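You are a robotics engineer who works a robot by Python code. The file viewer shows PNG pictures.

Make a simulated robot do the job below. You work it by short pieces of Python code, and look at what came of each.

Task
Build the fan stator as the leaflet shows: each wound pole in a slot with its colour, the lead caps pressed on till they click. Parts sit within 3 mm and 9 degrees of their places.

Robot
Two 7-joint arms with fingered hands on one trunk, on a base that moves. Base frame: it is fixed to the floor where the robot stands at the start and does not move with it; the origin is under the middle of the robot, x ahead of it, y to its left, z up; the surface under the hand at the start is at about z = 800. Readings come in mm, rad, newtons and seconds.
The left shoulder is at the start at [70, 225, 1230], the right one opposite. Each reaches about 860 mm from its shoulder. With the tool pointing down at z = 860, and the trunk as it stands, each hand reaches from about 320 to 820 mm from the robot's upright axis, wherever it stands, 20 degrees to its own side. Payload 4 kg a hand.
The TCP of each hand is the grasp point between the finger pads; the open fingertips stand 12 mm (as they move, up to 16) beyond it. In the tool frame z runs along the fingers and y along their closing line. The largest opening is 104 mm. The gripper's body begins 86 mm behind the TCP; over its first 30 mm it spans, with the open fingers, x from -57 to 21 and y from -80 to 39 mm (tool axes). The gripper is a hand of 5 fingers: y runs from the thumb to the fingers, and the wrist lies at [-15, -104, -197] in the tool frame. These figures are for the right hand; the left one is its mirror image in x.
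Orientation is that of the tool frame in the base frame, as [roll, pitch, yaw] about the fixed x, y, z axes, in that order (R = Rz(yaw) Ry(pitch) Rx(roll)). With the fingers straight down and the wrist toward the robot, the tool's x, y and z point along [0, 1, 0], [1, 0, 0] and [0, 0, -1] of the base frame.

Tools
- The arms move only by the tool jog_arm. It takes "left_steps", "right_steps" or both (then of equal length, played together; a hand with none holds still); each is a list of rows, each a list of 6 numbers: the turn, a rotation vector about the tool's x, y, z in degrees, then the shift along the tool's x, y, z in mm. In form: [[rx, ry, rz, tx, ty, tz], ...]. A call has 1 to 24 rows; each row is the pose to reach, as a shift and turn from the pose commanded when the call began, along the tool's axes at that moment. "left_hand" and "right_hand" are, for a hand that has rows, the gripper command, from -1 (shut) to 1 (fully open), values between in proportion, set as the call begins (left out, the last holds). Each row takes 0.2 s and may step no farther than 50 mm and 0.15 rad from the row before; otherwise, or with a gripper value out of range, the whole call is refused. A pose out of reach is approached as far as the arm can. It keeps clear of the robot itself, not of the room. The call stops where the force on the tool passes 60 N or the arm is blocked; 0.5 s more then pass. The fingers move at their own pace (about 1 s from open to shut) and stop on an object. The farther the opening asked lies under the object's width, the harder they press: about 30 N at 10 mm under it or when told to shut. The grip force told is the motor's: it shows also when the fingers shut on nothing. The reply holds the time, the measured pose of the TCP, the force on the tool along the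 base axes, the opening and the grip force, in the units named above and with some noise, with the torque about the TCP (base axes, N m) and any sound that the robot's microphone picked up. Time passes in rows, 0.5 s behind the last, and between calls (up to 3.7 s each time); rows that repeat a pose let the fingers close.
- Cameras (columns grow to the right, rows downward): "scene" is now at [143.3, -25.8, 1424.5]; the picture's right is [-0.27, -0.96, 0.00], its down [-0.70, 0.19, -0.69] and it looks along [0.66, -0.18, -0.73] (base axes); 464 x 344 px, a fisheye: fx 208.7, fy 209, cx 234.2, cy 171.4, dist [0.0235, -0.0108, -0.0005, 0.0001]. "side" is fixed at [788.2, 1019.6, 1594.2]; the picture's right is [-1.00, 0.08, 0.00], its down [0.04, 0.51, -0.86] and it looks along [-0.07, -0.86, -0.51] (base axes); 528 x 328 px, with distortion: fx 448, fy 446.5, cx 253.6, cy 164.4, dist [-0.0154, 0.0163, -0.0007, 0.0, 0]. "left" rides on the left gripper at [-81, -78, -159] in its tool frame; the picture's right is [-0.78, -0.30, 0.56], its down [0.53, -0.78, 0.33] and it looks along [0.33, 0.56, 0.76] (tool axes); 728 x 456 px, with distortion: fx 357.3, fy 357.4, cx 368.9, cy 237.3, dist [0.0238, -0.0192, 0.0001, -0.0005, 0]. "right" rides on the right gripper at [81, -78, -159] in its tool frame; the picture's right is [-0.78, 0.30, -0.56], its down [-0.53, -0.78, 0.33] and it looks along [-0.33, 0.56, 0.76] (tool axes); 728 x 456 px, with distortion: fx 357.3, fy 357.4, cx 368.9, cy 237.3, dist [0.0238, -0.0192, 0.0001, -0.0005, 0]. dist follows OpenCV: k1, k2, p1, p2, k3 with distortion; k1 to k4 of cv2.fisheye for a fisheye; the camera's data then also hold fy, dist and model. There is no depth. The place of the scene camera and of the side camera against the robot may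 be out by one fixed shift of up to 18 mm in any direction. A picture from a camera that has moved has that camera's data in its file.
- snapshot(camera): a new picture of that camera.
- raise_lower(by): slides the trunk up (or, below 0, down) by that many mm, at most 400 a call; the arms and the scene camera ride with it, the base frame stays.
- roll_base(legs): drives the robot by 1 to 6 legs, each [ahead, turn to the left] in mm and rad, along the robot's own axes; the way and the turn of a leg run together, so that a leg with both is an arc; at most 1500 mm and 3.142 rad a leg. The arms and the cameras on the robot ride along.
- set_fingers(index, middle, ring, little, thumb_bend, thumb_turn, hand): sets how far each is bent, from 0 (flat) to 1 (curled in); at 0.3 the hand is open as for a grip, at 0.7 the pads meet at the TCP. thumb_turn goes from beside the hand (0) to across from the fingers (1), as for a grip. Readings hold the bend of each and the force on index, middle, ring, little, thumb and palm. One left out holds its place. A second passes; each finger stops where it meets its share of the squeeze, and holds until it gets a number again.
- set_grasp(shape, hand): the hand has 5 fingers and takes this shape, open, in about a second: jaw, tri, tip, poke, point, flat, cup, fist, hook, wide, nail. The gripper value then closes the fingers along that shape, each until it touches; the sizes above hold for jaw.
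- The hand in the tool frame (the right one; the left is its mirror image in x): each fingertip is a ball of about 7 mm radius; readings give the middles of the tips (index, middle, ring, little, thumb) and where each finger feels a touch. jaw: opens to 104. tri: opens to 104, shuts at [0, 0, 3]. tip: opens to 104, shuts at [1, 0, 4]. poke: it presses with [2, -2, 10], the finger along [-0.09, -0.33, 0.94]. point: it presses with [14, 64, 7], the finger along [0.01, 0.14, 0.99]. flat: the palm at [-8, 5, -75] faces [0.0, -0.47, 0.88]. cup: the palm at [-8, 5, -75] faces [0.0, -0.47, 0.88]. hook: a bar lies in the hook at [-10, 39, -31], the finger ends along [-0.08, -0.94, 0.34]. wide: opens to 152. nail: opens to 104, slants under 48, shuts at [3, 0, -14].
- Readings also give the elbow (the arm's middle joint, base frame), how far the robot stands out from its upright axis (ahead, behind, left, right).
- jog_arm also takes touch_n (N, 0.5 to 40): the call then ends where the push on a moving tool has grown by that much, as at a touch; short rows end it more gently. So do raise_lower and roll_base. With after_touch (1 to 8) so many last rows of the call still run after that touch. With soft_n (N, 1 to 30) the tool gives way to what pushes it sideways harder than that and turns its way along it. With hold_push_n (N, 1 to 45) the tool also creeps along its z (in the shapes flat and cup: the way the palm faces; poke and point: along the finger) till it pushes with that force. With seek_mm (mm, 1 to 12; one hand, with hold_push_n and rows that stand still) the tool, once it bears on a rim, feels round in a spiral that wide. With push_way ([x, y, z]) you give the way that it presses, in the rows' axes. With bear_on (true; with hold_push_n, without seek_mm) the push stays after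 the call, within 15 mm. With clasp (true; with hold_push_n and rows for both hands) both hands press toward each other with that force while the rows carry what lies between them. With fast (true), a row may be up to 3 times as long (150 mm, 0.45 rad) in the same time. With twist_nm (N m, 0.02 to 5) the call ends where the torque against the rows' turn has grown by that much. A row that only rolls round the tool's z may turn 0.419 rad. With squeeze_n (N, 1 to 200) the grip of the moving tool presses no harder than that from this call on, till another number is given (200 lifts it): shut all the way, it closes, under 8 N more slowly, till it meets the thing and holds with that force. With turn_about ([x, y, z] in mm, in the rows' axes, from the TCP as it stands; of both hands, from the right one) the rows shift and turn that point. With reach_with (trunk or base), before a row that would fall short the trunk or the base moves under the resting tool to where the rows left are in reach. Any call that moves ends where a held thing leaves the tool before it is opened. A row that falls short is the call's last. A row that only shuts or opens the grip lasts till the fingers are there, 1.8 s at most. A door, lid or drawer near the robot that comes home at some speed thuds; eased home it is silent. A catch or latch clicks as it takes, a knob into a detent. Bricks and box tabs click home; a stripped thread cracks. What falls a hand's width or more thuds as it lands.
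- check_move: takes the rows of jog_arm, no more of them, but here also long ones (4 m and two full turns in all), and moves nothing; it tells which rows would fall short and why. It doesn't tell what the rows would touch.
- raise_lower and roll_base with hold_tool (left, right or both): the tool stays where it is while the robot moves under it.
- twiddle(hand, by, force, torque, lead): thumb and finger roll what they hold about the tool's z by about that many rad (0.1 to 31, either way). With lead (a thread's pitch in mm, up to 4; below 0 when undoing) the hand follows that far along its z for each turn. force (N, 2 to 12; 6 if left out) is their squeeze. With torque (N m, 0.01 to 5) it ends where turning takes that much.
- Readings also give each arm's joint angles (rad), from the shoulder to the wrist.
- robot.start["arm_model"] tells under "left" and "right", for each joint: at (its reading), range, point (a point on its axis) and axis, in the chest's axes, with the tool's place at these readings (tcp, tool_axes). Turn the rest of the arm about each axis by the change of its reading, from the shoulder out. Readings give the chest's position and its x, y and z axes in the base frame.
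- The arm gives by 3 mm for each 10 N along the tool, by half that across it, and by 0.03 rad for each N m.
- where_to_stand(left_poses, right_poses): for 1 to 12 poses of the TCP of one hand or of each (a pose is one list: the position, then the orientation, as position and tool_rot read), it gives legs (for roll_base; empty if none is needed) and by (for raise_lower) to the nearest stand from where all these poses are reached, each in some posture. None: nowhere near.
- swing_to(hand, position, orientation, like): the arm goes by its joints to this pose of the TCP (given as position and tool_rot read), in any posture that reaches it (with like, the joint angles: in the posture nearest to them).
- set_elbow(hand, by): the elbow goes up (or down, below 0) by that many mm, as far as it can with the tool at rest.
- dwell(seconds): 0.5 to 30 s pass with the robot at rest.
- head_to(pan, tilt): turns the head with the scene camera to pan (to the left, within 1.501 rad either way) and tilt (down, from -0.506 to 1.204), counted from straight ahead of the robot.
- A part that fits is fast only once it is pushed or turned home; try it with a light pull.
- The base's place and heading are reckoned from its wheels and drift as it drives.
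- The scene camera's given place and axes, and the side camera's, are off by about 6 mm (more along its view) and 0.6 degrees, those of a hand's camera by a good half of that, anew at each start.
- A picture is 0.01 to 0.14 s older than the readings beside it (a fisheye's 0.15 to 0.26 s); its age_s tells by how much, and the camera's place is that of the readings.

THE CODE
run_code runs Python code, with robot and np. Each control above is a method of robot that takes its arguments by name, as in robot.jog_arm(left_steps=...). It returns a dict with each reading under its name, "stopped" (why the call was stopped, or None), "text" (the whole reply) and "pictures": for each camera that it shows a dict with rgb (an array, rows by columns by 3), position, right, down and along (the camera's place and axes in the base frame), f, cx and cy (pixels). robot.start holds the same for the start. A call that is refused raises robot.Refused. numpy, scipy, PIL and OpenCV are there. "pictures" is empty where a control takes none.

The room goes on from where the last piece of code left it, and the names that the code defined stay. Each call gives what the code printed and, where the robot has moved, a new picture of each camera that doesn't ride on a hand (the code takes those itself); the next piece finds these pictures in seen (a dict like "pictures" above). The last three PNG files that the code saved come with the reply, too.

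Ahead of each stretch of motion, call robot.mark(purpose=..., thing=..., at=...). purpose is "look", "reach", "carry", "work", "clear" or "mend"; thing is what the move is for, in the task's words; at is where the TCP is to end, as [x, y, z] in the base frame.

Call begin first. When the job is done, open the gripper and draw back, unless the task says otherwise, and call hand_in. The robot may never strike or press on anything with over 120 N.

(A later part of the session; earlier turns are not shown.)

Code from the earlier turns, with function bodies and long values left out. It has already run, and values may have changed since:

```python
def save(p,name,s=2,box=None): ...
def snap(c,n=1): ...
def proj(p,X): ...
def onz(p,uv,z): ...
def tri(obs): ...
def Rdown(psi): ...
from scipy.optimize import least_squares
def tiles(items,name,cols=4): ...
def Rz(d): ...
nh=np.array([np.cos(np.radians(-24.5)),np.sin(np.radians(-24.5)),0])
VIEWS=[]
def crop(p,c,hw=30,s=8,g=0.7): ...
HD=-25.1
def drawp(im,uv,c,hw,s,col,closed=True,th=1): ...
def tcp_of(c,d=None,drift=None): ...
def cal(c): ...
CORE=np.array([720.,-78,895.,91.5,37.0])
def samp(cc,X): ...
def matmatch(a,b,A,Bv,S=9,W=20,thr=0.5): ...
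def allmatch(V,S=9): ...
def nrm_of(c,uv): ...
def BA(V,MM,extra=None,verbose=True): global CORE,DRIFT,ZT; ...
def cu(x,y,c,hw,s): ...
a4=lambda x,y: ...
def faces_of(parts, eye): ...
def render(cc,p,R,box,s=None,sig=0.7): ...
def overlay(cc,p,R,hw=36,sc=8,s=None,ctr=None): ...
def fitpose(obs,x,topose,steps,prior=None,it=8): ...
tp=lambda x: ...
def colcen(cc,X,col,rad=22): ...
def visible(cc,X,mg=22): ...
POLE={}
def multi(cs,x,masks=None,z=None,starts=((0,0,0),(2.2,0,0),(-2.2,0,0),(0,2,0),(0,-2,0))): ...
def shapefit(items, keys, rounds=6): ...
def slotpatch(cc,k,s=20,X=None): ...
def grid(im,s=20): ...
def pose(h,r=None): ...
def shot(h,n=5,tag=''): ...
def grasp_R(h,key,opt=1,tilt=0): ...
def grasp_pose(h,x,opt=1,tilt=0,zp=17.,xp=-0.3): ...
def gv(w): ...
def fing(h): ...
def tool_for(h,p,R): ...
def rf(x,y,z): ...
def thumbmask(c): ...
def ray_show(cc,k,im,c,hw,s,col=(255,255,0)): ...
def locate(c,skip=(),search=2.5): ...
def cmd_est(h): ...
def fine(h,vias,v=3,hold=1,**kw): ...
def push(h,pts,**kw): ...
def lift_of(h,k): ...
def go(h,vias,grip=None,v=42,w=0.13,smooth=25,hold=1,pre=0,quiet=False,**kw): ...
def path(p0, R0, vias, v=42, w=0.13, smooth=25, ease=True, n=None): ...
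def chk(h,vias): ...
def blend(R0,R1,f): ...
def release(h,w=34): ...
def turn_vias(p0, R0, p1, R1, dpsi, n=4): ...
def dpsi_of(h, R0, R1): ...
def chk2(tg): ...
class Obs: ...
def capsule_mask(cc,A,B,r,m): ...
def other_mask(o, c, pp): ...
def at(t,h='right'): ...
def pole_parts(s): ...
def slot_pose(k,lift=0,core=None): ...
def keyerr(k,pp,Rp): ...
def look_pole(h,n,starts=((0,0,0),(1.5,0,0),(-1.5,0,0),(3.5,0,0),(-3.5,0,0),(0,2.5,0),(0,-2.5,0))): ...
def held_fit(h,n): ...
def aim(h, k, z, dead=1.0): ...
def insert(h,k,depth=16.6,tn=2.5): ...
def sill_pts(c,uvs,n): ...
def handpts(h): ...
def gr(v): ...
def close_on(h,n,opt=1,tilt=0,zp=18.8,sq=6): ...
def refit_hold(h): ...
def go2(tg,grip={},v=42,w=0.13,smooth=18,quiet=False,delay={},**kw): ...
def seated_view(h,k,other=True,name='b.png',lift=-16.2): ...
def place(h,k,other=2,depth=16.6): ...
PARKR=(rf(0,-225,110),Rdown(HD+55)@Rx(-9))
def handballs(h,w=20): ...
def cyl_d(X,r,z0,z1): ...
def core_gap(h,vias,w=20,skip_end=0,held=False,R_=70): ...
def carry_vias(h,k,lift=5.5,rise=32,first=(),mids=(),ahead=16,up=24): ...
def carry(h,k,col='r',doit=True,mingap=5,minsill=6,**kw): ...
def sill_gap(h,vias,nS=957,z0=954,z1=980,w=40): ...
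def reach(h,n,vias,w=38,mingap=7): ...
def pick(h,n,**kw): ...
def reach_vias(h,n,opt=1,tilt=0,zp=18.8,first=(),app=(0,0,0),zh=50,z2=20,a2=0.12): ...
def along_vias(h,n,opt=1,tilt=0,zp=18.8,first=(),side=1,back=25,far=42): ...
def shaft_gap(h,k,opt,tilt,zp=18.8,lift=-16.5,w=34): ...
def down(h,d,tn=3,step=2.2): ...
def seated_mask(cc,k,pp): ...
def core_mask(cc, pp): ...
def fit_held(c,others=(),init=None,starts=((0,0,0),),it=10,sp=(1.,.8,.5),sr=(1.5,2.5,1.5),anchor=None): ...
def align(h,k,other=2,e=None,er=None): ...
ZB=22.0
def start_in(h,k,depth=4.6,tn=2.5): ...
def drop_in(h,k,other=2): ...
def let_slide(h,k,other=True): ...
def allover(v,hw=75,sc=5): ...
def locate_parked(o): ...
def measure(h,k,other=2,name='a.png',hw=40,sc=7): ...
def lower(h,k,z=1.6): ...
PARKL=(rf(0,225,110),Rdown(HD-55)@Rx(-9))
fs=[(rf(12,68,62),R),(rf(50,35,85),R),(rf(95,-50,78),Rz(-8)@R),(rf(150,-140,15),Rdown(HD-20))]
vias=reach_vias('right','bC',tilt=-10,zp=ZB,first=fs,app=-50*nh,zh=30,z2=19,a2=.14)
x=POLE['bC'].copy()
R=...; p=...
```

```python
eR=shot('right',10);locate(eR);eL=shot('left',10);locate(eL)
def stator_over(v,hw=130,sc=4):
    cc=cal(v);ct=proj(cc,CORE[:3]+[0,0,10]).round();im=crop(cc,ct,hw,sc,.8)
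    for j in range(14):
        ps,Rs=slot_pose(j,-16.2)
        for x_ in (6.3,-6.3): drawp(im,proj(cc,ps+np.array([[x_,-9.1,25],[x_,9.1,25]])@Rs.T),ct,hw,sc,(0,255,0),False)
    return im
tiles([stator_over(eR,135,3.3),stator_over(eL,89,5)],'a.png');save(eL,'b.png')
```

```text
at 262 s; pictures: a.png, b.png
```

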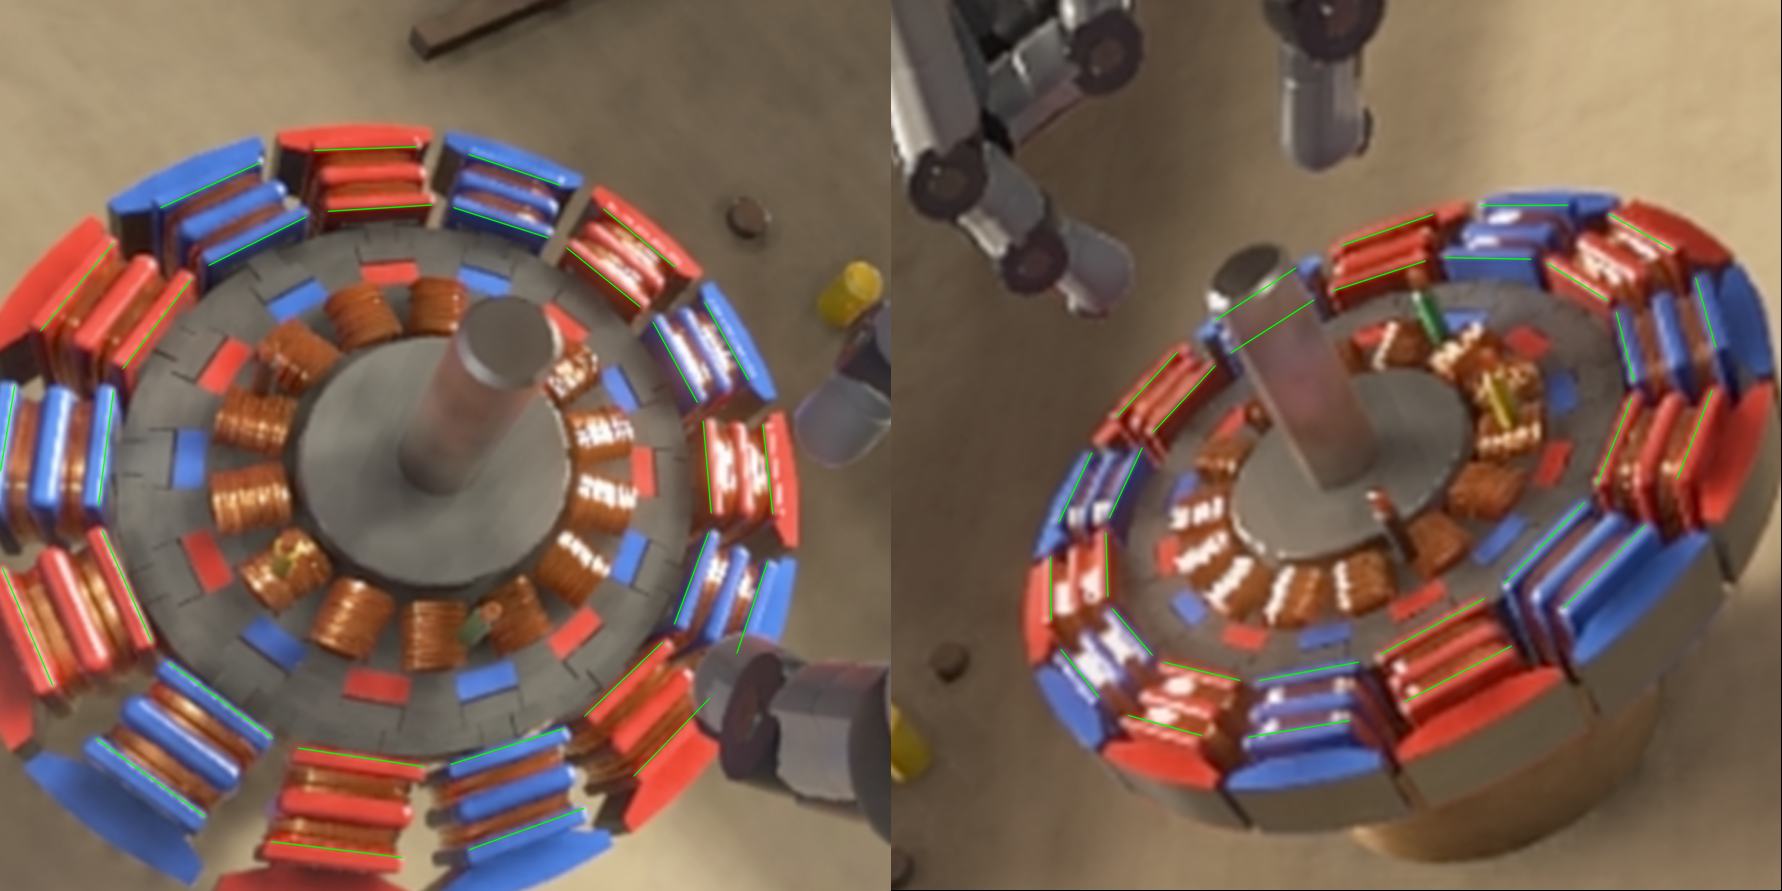

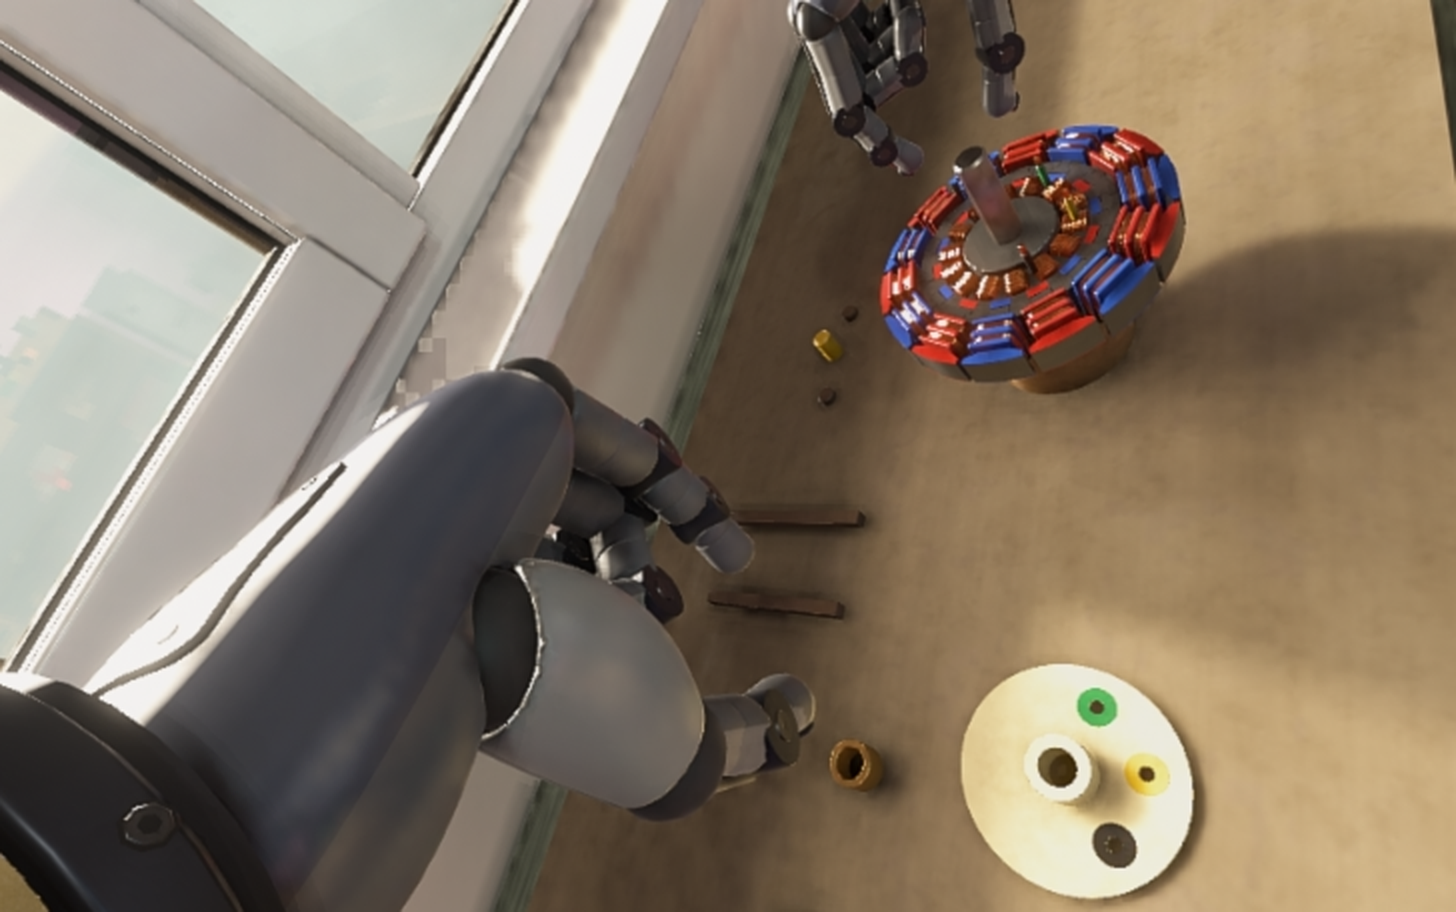

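```python
print(PARKL,PARKR,CORE,HD)
sc=snap('scene','sc.png') if False else None
```

```text
(array([ 816.59,  124.72, 1005.2 ]), array([[ 0.99,  0.17,  0.03],
       [ 0.17, -0.97, -0.15],
       [ 0.  ,  0.16, -0.99]])) (array([ 625.7 , -282.79, 1005.2 ]), array([[-0.5 ,  0.86,  0.14],
       [ 0.87,  0.49,  0.08],
       [ 0.  ,  0.16, -0.99]])) [721.14 -79.03 895.2   90.98  37.3 ] -25.1
at 262 s; pictures: none, as the robot has not moved
```

```python
a1=shot('left',6,'a1');a2=shot('right',6,'a2');print(locate_parked(a1),a1.get('fit'));locate(a2);print(a2.get('fit'))
S1=snap('scene',6);S2=snap('side',6)
save(a1,'a1.png',2);save(a2,'a2.png',2);save(S1,'s1.png',3)
print(tcp_of(a1),tcp_of(a2))
```

```text
True (10, 0.11)
(14, 0.14)
(array([ 817.74,  124.91, 1004.81]), array([[ 0.98,  0.17,  0.03],
       [ 0.17, -0.97, -0.16],
       [-0.  ,  0.16, -0.99]])) (array([ 722.57, -134.39,  933.  ]), array([[-0.01,  1.  ,  0.02],
       [ 0.99,  0.  ,  0.14],
       [ 0.14,  0.02, -0.99]]))
at 262 s; pictures: a1.png, a2.png, s1.png
```

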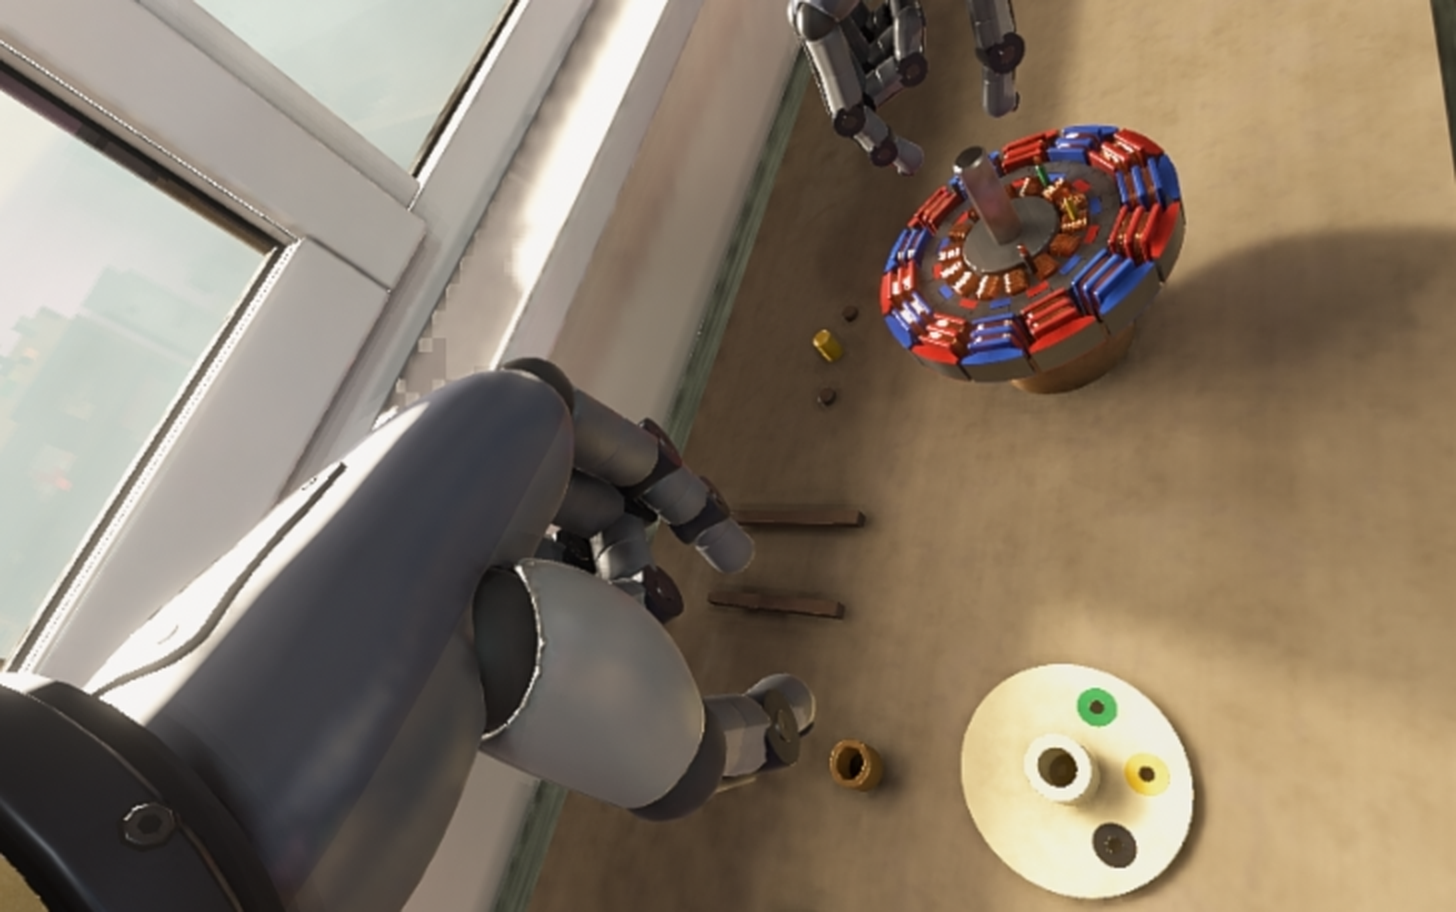

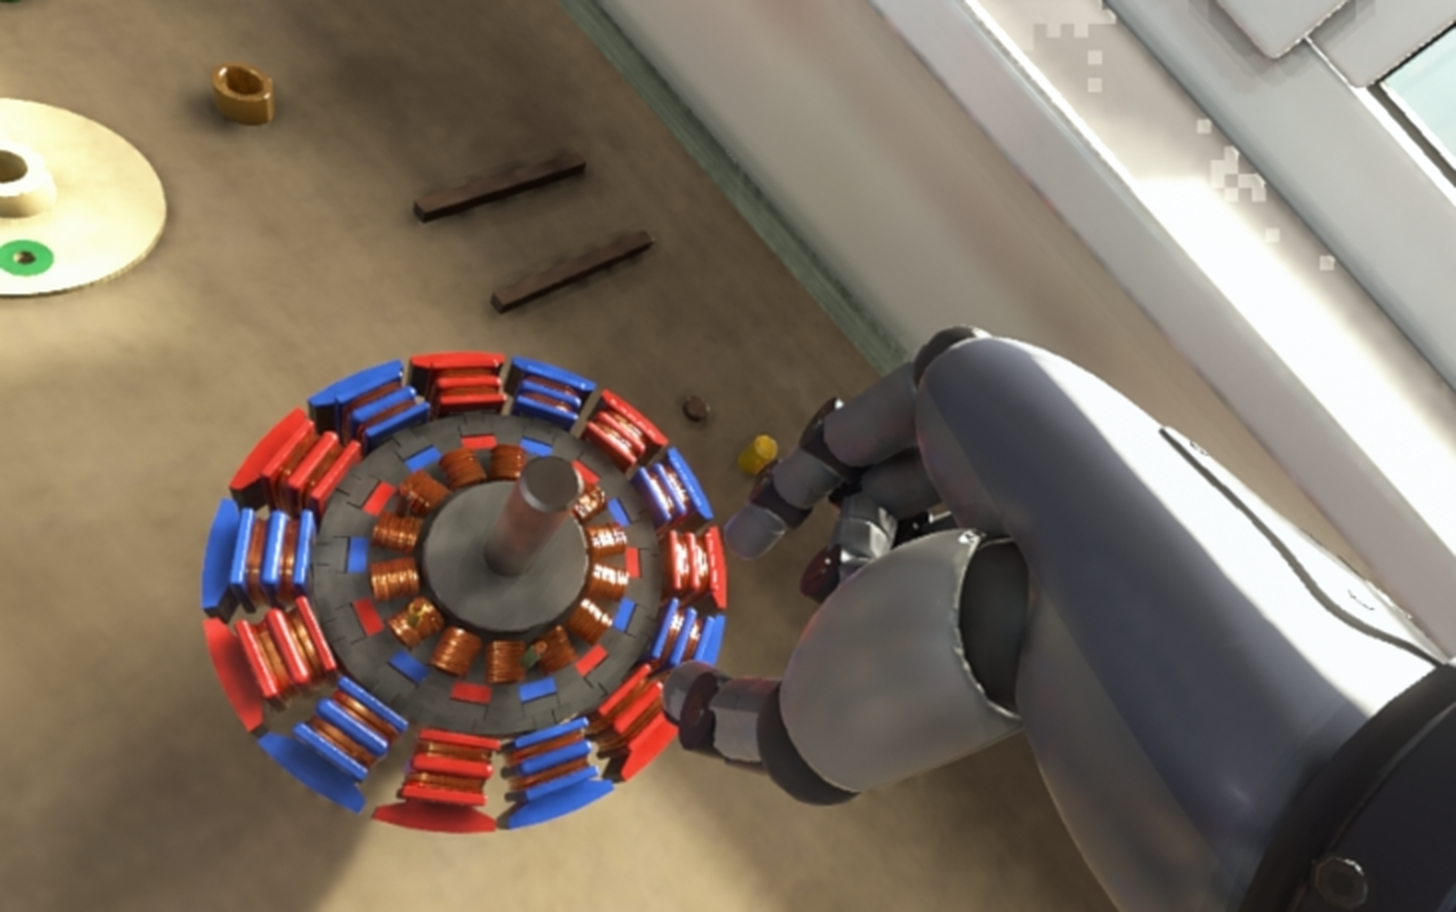

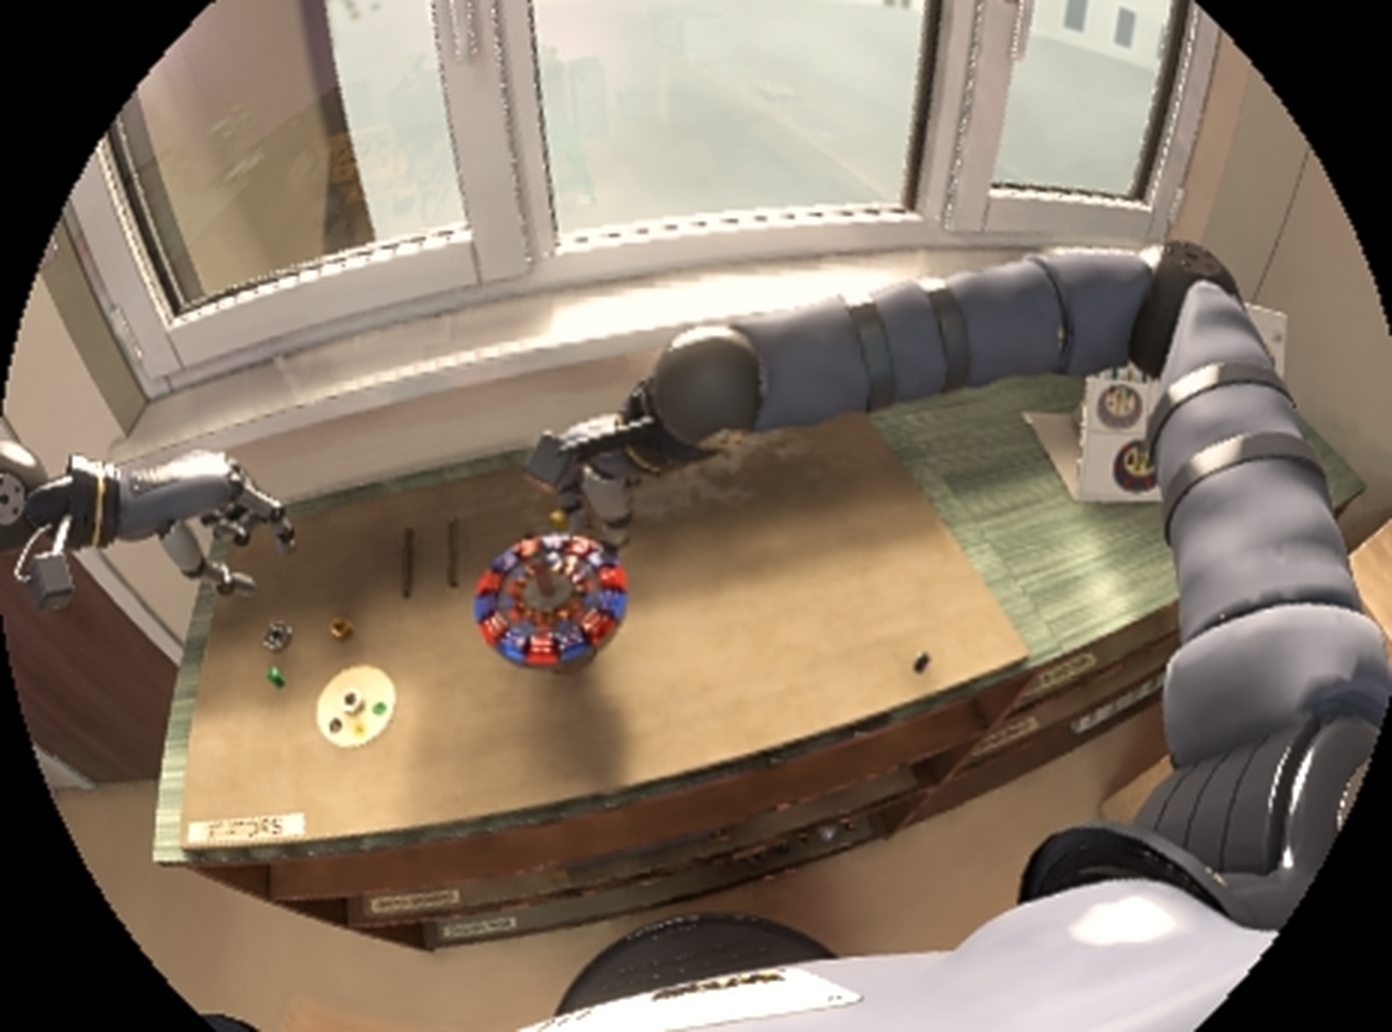

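```python
c1,c2=cal(a1),cal(a2)
tiles([crop(c1,(518,108),34,10),crop(c2,(250,290),68,5),crop(c1,(538,390),68,5),crop(c2,(42,98),56,6)],'t.png',2)
print([(i,v['h'],v['tag'],v.get('fit')) for i,v in enumerate(VIEWS)])
```

```text
[(0, 'left', 'l1', None), (1, 'right', 'r1', None), (2, 'left', 'l2', None), (3, 'right', 'r2', None), (4, 'right', 'r3', None), (5, 'right', 'r4', None), (6, 'right', 'g1', None), (7, 'right', '', None), (8, 'right', 'h1', None), (9, 'left', 'hl', None), (10, 'right', '', (10, 0.12)), (11, 'left', '', (10, 0.14)), (12, 'right', '', (10, 0.12)), (13, 'left', '', (10, 0.13)), (14, 'right', '', (10, 0.12)), (15, 'left', '', (10, 0.16)), (16, 'right', '', (10, 0.16)), (17, 'left', '', (9, 0.11)), (18, 'left', '', (10, 0.14)), (19, 'right', '', None), (20, 'left', '', (10, 0.12)), (21, 'right', '', None), (22, 'right', '', None), (23, 'right', '', None), (24, 'right', '', None), (25, 'right', '', None), (26, 'right', '', None), (27, 'right', '', (11, 0.19)), (28, 'left', '', (9, 0.14)), (29, 'right', '', (11, 0.17)), (30, 'left', '', (9, 0.13)), (31, 'right', '', (11, 0.21)), (32, 'left', '', (9, 0.13)), (33, 'right', '', None), (34, 'right', '', None), (35, 'right', '', (12, 0.18)), (36, 'left', '', (9, 0.13)), (37, 'right', '', (13, 0.2)), (38, 'left', '', (9, 0.12)), (39, 'right', '', (13, 0.2)), (40, 'left', '', (9, 0.12)), (41, 'right', '', (13, 0.2)), (42, 'left', '', (10, 0.12)), (43, 'right', '', (13, 0.16)), (44, 'left', '', (10, 0.16)), (45, 'right', '', None), (46, 'right', '', None), (47, 'right', '', (11, 0.21)), (48, 'left', '', (8, 0.14)), (49, 'right', '', (10, 0.22)), (50, 'left', '', (8, 0.14)), (51, 'right', '', (10, 0.23)), (52, 'left', '', (8, 0.12)), (53, 'right', '', (11, 0.19)), (54, 'left', '', (8, 0.11)), (55, 'right', '', (11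, 0.21)), (56, 'left', '', (10, 0.13)), (57, 'left', '', None), (58, 'right', '', (9, 0.09)), (59, 'left', '', None), (60, 'left', '', (11, 0.12)), (61, 'right', '', (10, 0.13)), (62, 'left', '', (11, 0.13)), (63, 'right', '', (11, 0.14)), (64, 'left', '', (11, 0.11)), (65, 'right', '', (10, 0.13)), (66, 'left', '', (10, 0.14)), (67, 'right', '', (10, 0.1)), (68, 'left', '', None), (69, 'left', '', None), (70, 'left', '', (12, 0.24)), (71, 'right', '', (10, 0.1)), (72, 'left', '', (10, 0.25)), (73, 'right', '', (10, 0.11)), (74, 'left', '', (11, 0.21)), (75, 'right', '', (10, 0.13)), (76, 'left', '', (8, 0.19)), (77, 'right', '', (10, 0.12)), (78, 'left', '', None), (79, 'left', '', None), (80, 'left', '', None), (81, 'left', '', (9, 0.14)), (82, 'right', '', (10, 0.1)), (83, 'left', '', (9, 0.15)), (84, 'right', '', (10, 0.14)), (85, 'left', '', (8, 0.13)), (86, 'right', '', (10, 0.12)), (87, 'left', '', (9, 0.17)), (88, 'right', '', (10, 0.15)), (89, 'left', '', None), (90, 'right', '', (10, 0.09)), (91, 'left', '', None), (92, 'left', '', None), (93, 'left', '', (11, 0.17)), (94, 'right', '', (10, 0.14)), (95, 'left', '', (10, 0.13)), (96, 'right', '', (10, 0.12)), (97, 'left', '', (10, 0.16)), (98, 'right', '', (10, 0.11)), (99, 'left', '', (10, 0.19)), (100, 'right', '', (10, 0.15)), (101, 'left', '', (12, 0.18)), (102, 'right', '', (10, 0.09)), (103, 'left', '', None), (104, 'left', '', None), (105, 'left', '', (12, 0.17)), (106, 'right', '', (9, 0.13)), (107, 'left', '', (12, 0.16)), (108, 'right', '', (10, 0.11)), (109, 'left', '', (12, 0.18)), (110, 'right', '', (10, 0.13)), (111, 'left', '', (12, 0.14)), (112, 'right', '', (11, 0.14)), (113, 'left', '', None), (114, 'left', '', None), (115, 'left', '', (5, 0.23)), (116, 'right', '', (8, 0.11)), (117, 'left', '',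 (3, 0.21)), (118, 'right', '', (7, 0.11)), (119, 'left', '', (3, 0.18)), (120, 'right', '', (7, 0.11)), (121, 'left', '', (4, 0.16)), (122, 'right', '', (7, 0.13)), (123, 'left', '', (6, 0.18)), (124, 'right', '', (7, 0.13)), (125, 'left', '', None), (126, 'left', '', None), (127, 'left', '', (5, 0.18)), (128, 'right', '', None), (129, 'left', '', (5, 0.14)), (130, 'right', '', (6, -1)), (131, 'left', '', (4, 0.18)), (132, 'right', '', (6, -1)), (133, 'left', '', (6, 0.26)), (134, 'right', '', (6, -1)), (135, 'left', '', (7, 0.14)), (136, 'right', '', (4, 0.12)), (137, 'right', '', None), (138, 'right', '', None), (139, 'right', '', (10, 0.22)), (140, 'left', '', (10, 0.13)), (141, 'right', '', (9, 0.16)), (142, 'left', '', (10, 0.13)), (143, 'right', '', (9, 0.2)), (144, 'left', '', (10, 0.12)), (145, 'right', '', (9, 0.21)), (146, 'left', '', (10, 0.17)), (147, 'right', '', (11, 0.17)), (148, 'left', '', (10, 0.16)), (149, 'right', '', None), (150, 'right', '', None), (151, 'right', '', (6, 0.22)), (152, 'left', '', (6, 0.11)), (153, 'right', '', (5, 0.23)), (154, 'left', '', (6, -1)), (155, 'right', '', (5, 0.24)), (156, 'left', '', (6, -1)), (157, 'right', '', (7, 0.16)), (158, 'left', '', (8, 0.09)), (159, 'right', '', None), (160, 'right', '', None), (161, 'right', '', (14, 0.22)), (162, 'left', '', (9, 0.1)), (163, 'right', '', (12, 0.2)), (164, 'left', '', (9, 0.11)), (165, 'right', '', (12, 0.23)), (166, 'left', '', (9, 0.1)), (167, 'right', '', (14, 0.15)), (168, 'left', '', (10, 0.11)), (169, 'right', '', (14, 0.14)), (170, 'left', '', (9, 0.08)), (171, 'left', 'a1', (10, 0.11)), (172, 'right', 'a2', (14, 0.14))]
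at 262 s; pictures: t.png
```

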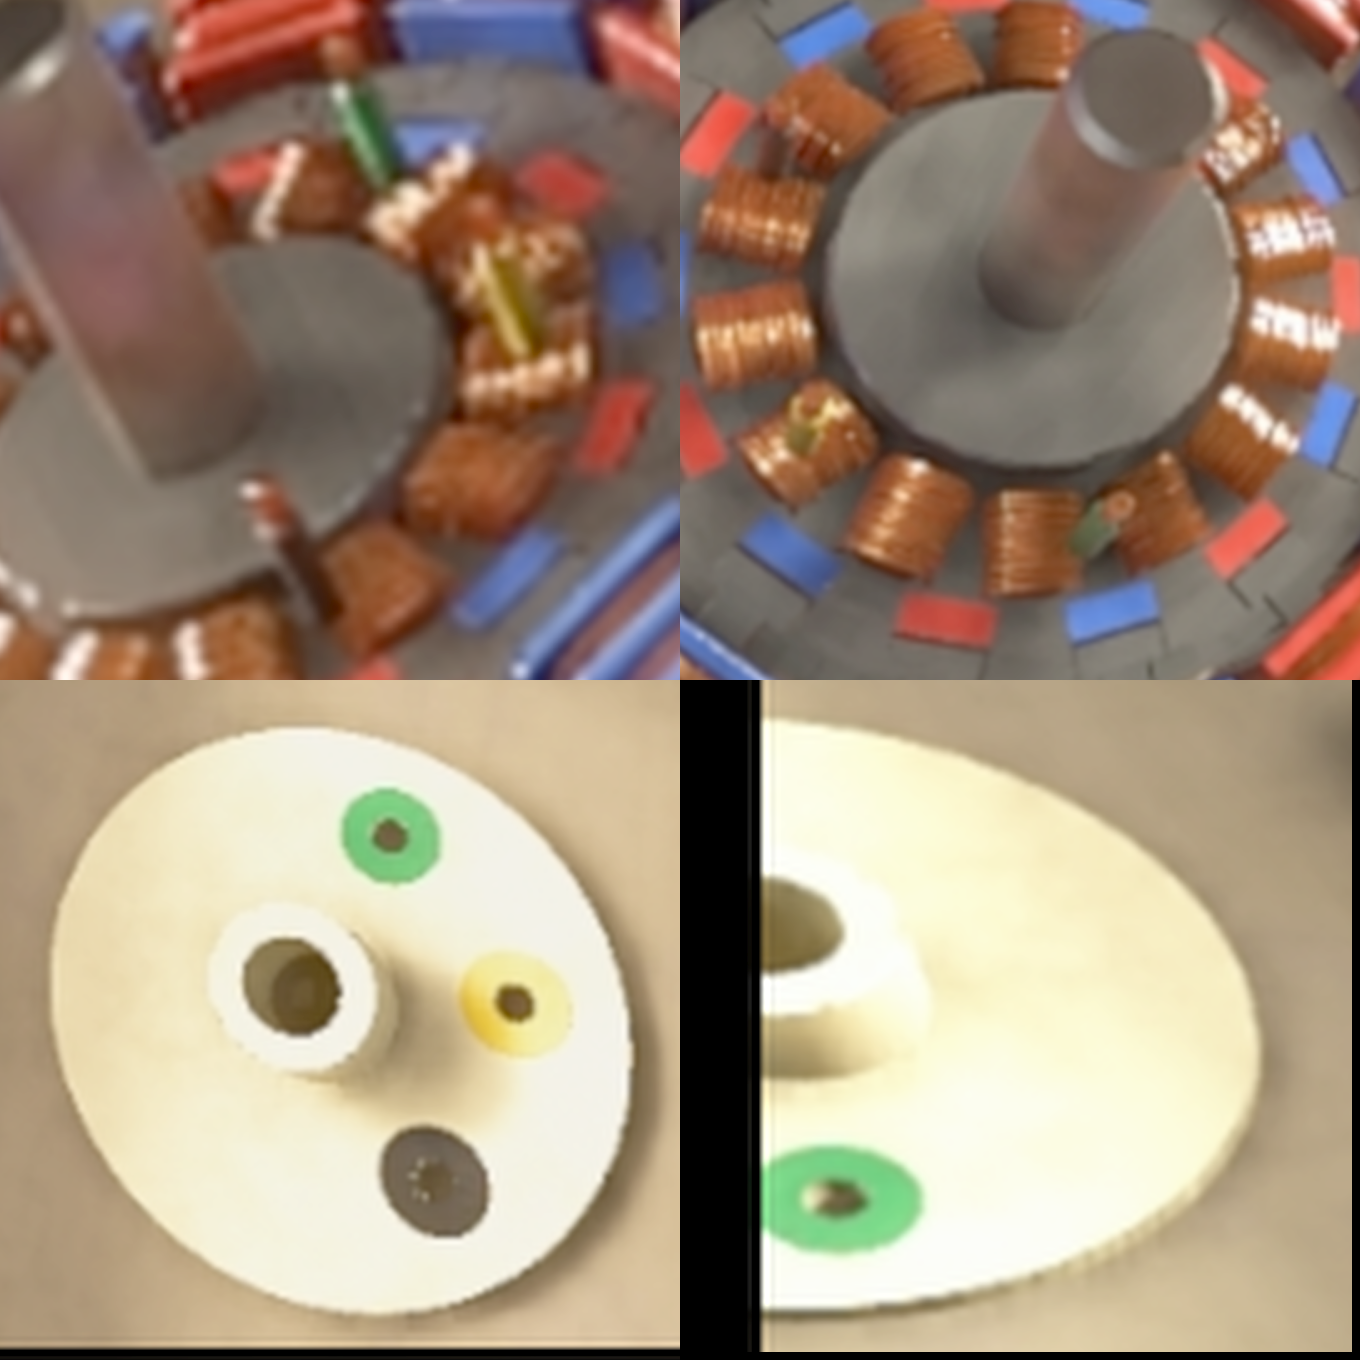

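```python
tipobs={'g':[(517.8,78.2),(270.2,322.6)],'y':[(532,94.7),(208,303)],'k':[(510,122.8),(205,245.6)]}
LEAD={}
for k,(p,q) in tipobs.items():
    X,e=tri([(c1,np.array(p)),(c2,np.array(q))]);d=X-CORE[:3];LEAD[k]=X
    print(k,X,e,'r %.2f ang %.1f'%(np.hypot(*d[:2]),np.degrees(np.arctan2(d[1],d[0]))%360))
# disc
o1=np.array([470,322.]);o2=np.array([-14,42.])
Xg,e=tri([(c1,o1+np.array([390,836-680])/5),(c2,o2+np.array([834-680,1198-680])/6)]);print('green hole',Xg,e)
for z in (815,816,817):
    H=[onz(c1,o1+np.array(q)/5,z) for q in [(390,156),(515,323),(435,501)]]
    print(z,np.round(H,1),[np.linalg.norm(H[i]-H[j]).round(2) for i,j in[(0,1),(1,2),(0,2)]])
its=[]
for i in [10,27,35,47,60,70,81,93,105,115,139,151,161,167,58,11]:
    v=VIEWS[i];c=cal(v);ctr=proj(c,CORE[:3]+[-10,0,8]);d=np.linalg.norm(c['position']-CORE[:3]);hw=357*38/d;s=170/hw
    im=np.ascontiguousarray(crop(c,ctr,hw,s))
    for k,X in LEAD.items():
        t=np.linspace(0,2*np.pi,20);drawp(im,proj(c,X+np.c_[3*np.cos(t),3*np.sin(t),0*t]),ctr,hw,s,(0,255,255))
    its.append(im)
tiles(its,'t.png',4)
```

```text
g [696.69 -96.52 916.22] [array([-0.2,  0. ]), array([-0.2,  0.2])] r 30.06 ang 215.6
y [693.38 -66.58 915.8 ] [array([ 0.5, -0.1]), array([ 0.7, -0.7])] r 30.43 ang 155.8
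k [718.51 -50.49 914.57] [array([ 0.3, -0. ]), array([ 0.4, -0.4])] r 28.66 ang 95.3
green hole [772.02 115.2  816.68] [array([-0., -0.]), array([-0.,  0.])]
815 [[772.3 114.7 815. ]
 [763.5 143.5 815. ]
 [783.9 165.5 815. ]] [np.float64(30.05), np.float64(30.04), np.float64(52.1)]
816 [[772.1 115.  816. ]
 [763.4 143.7 816. ]
 [783.8 165.6 816. ]] [np.float64(29.96), np.float64(29.95), np.float64(51.95)]
817 [[771.9 115.3 817. ]
 [763.2 143.9 817. ]
 [783.6 165.8 817. ]] [np.float64(29.87), np.float64(29.86), np.float64(51.79)]
at 262 s; pictures: t.png
```

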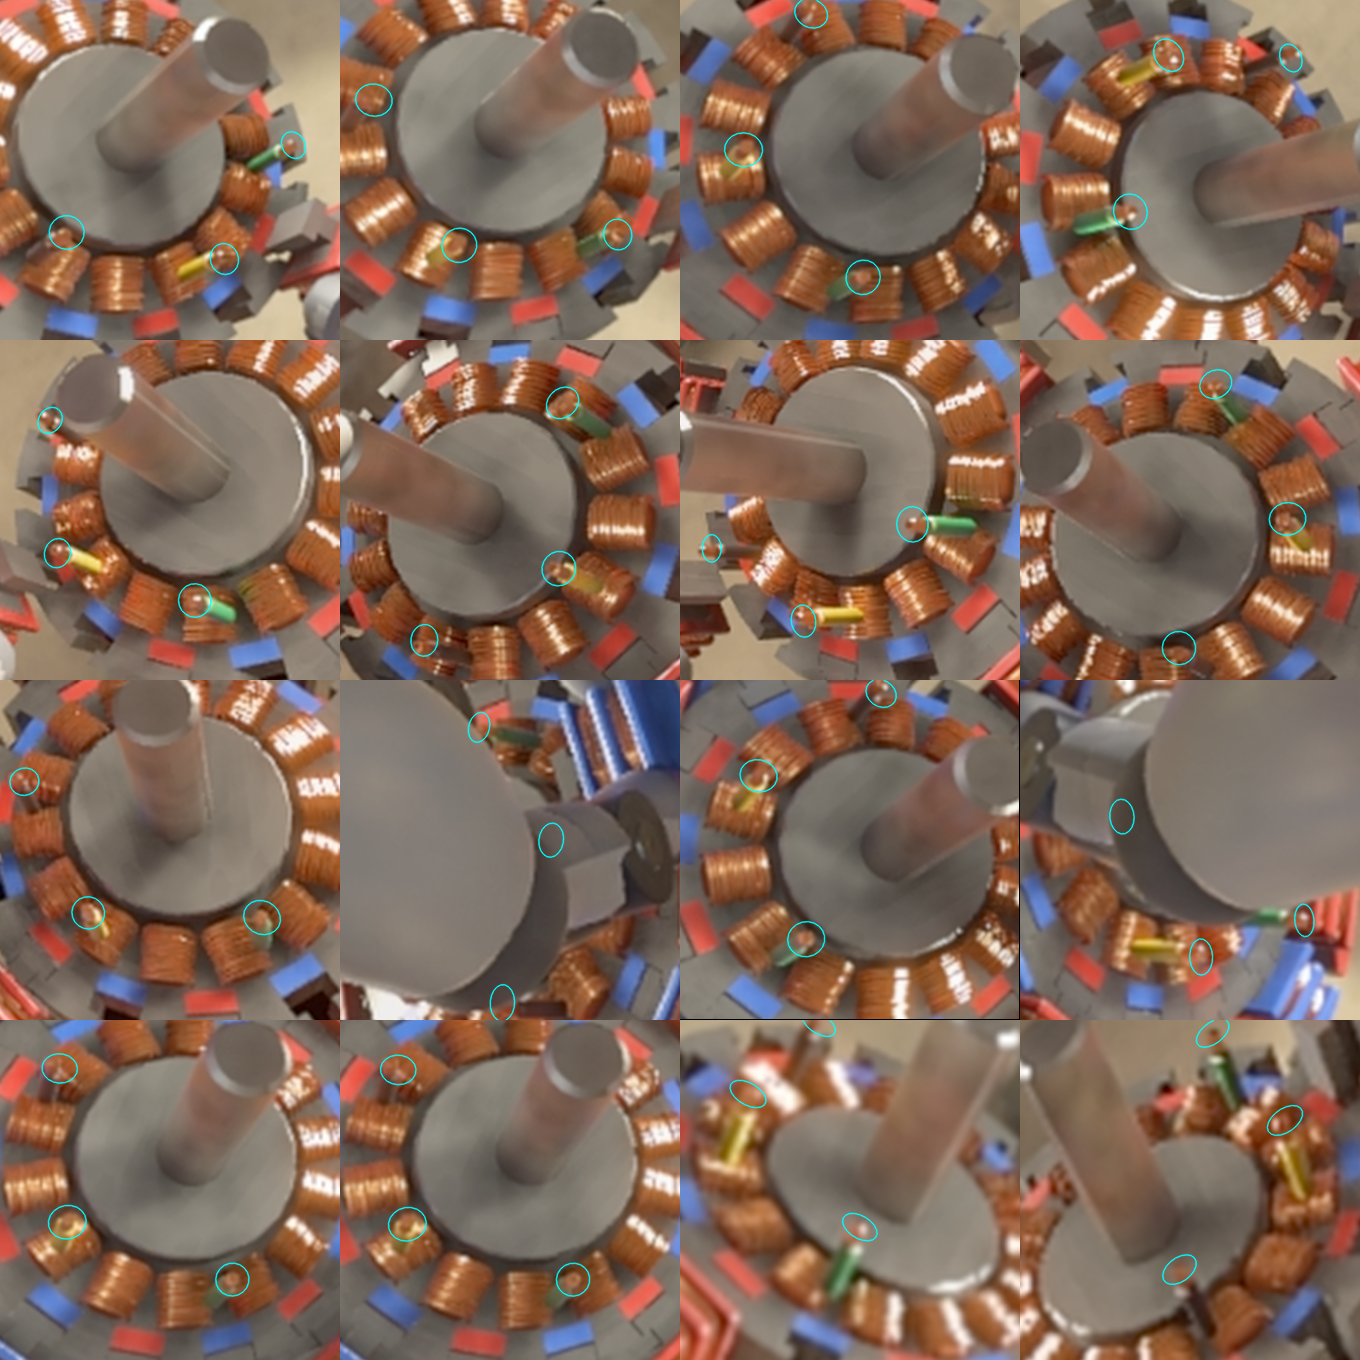

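```python
def circ(c,r,n=72,Q=np.eye(3)):
    t=np.linspace(0,2*np.pi,n,endpoint=False);return np.array(c)+np.c_[r*np.cos(t),r*np.sin(t),0*t]@Q.T
# bore top edge in both views
def edgepts(cc,C,r,z,rng=2.5,n=72,sign=1,ch=None,Q=np.eye(3)):
    t=np.linspace(0,2*np.pi,n,endpoint=False);d=np.linspace(-rng,rng,51)
    X=np.array([C[0],C[1],z])+((r+d)[None,:,None]*np.stack([np.cos(t),np.sin(t),0*t],-1)[:,None,:])@Q.T
    I=samp(cc,X);g=I.mean(-1) if ch is None else I@np.array(ch,float)
    G=np.gradient(g,axis=1)*sign;ok=np.isfinite(G).all(1);G=np.nan_to_num(G)
    from scipy.ndimage import gaussian_filter1d
    G=gaussian_filter1d(G,1.5,axis=1);j=G.argmax(1);m=G.max(1);ok&=(j>1)&(j<49)&(m>0.3*np.median(m[ok]) if ok.any() else False)
    return proj(cc,X[np.arange(n),j])[ok],m[ok]
def fitcirc(obs,x0,fix={}):
    def f(x):
        x=x.copy()
        for k,v in fix.items():x[k]=v
        return np.r_[np.concatenate([np.hypot(*(onz(c,uv,x[2])-x[:3])[:,:2].T)-x[3] for c,uv in obs]),1e-3*(x-x0)]
    o=least_squares(f,np.array(x0,float),loss='soft_l1',f_scale=.2);x=o.x
    for k,v in fix.items():x[k]=v
    return x,np.abs(o.fun[:-4]).mean()
D0=np.array([792.4,137.1])
x,e=fitcirc([(c,edgepts(c,D0,43,816.4,3,sign=-1)[0]) for c in(c1,c2)],[*D0,816.4,43]);print('rim',x,e)
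for z in (826,829,832):
    x,e=fitcirc([(c,edgepts(c,D0,7.5,z,3,sign=1)[0]) for c in(c1,c2)],[*D0,z,7.5]);print('bore',x,e)
xb=x
its=[]
for c,ctr,hw,s in[(c1,(538,390),68,5),(c2,(42,98),56,6)]:
    im=np.ascontiguousarray(crop(c,ctr,hw,s,1.6))
    for C,r,col in[([*D0,816.4],43,(255,0,0)),([*xb[:2],xb[2]],xb[3],(255,0,0)),([*xb[:2],xb[2]],12,(0,0,255)),([*D0,816.4],12,(0,160,0))]:drawp(im,proj(c,circ(C,r)),ctr,hw,s,col)
    its.append(im)
for c in (c2,cal(VIEWS[70])):
    ctr=proj(c,CORE[:3]+[0,0,28]);hw=62;s=5.5;im=np.ascontiguousarray(crop(c,ctr,hw,s))
    for z,r,col in[(948.3,6,(255,0,0)),(947.3,7,(0,255,0)),(901,7,(0,255,0)),(901,22,(0,255,255))]:drawp(im,proj(c,circ([*CORE[:2],z],r)),ctr,hw,s,col)
    its.append(im)
tiles(its,'t.png',2)
```

```text
rim [792.51 136.92 816.52  45.05] 0.11791239444416607
bore [792.68 137.   828.45   7.54] 0.09423888231246527
bore [792.69 136.99 828.42   7.54] 0.09906016304741415
bore [792.7  136.99 828.39   7.55] 0.10148077215820511
at 262 s; pictures: t.png
```

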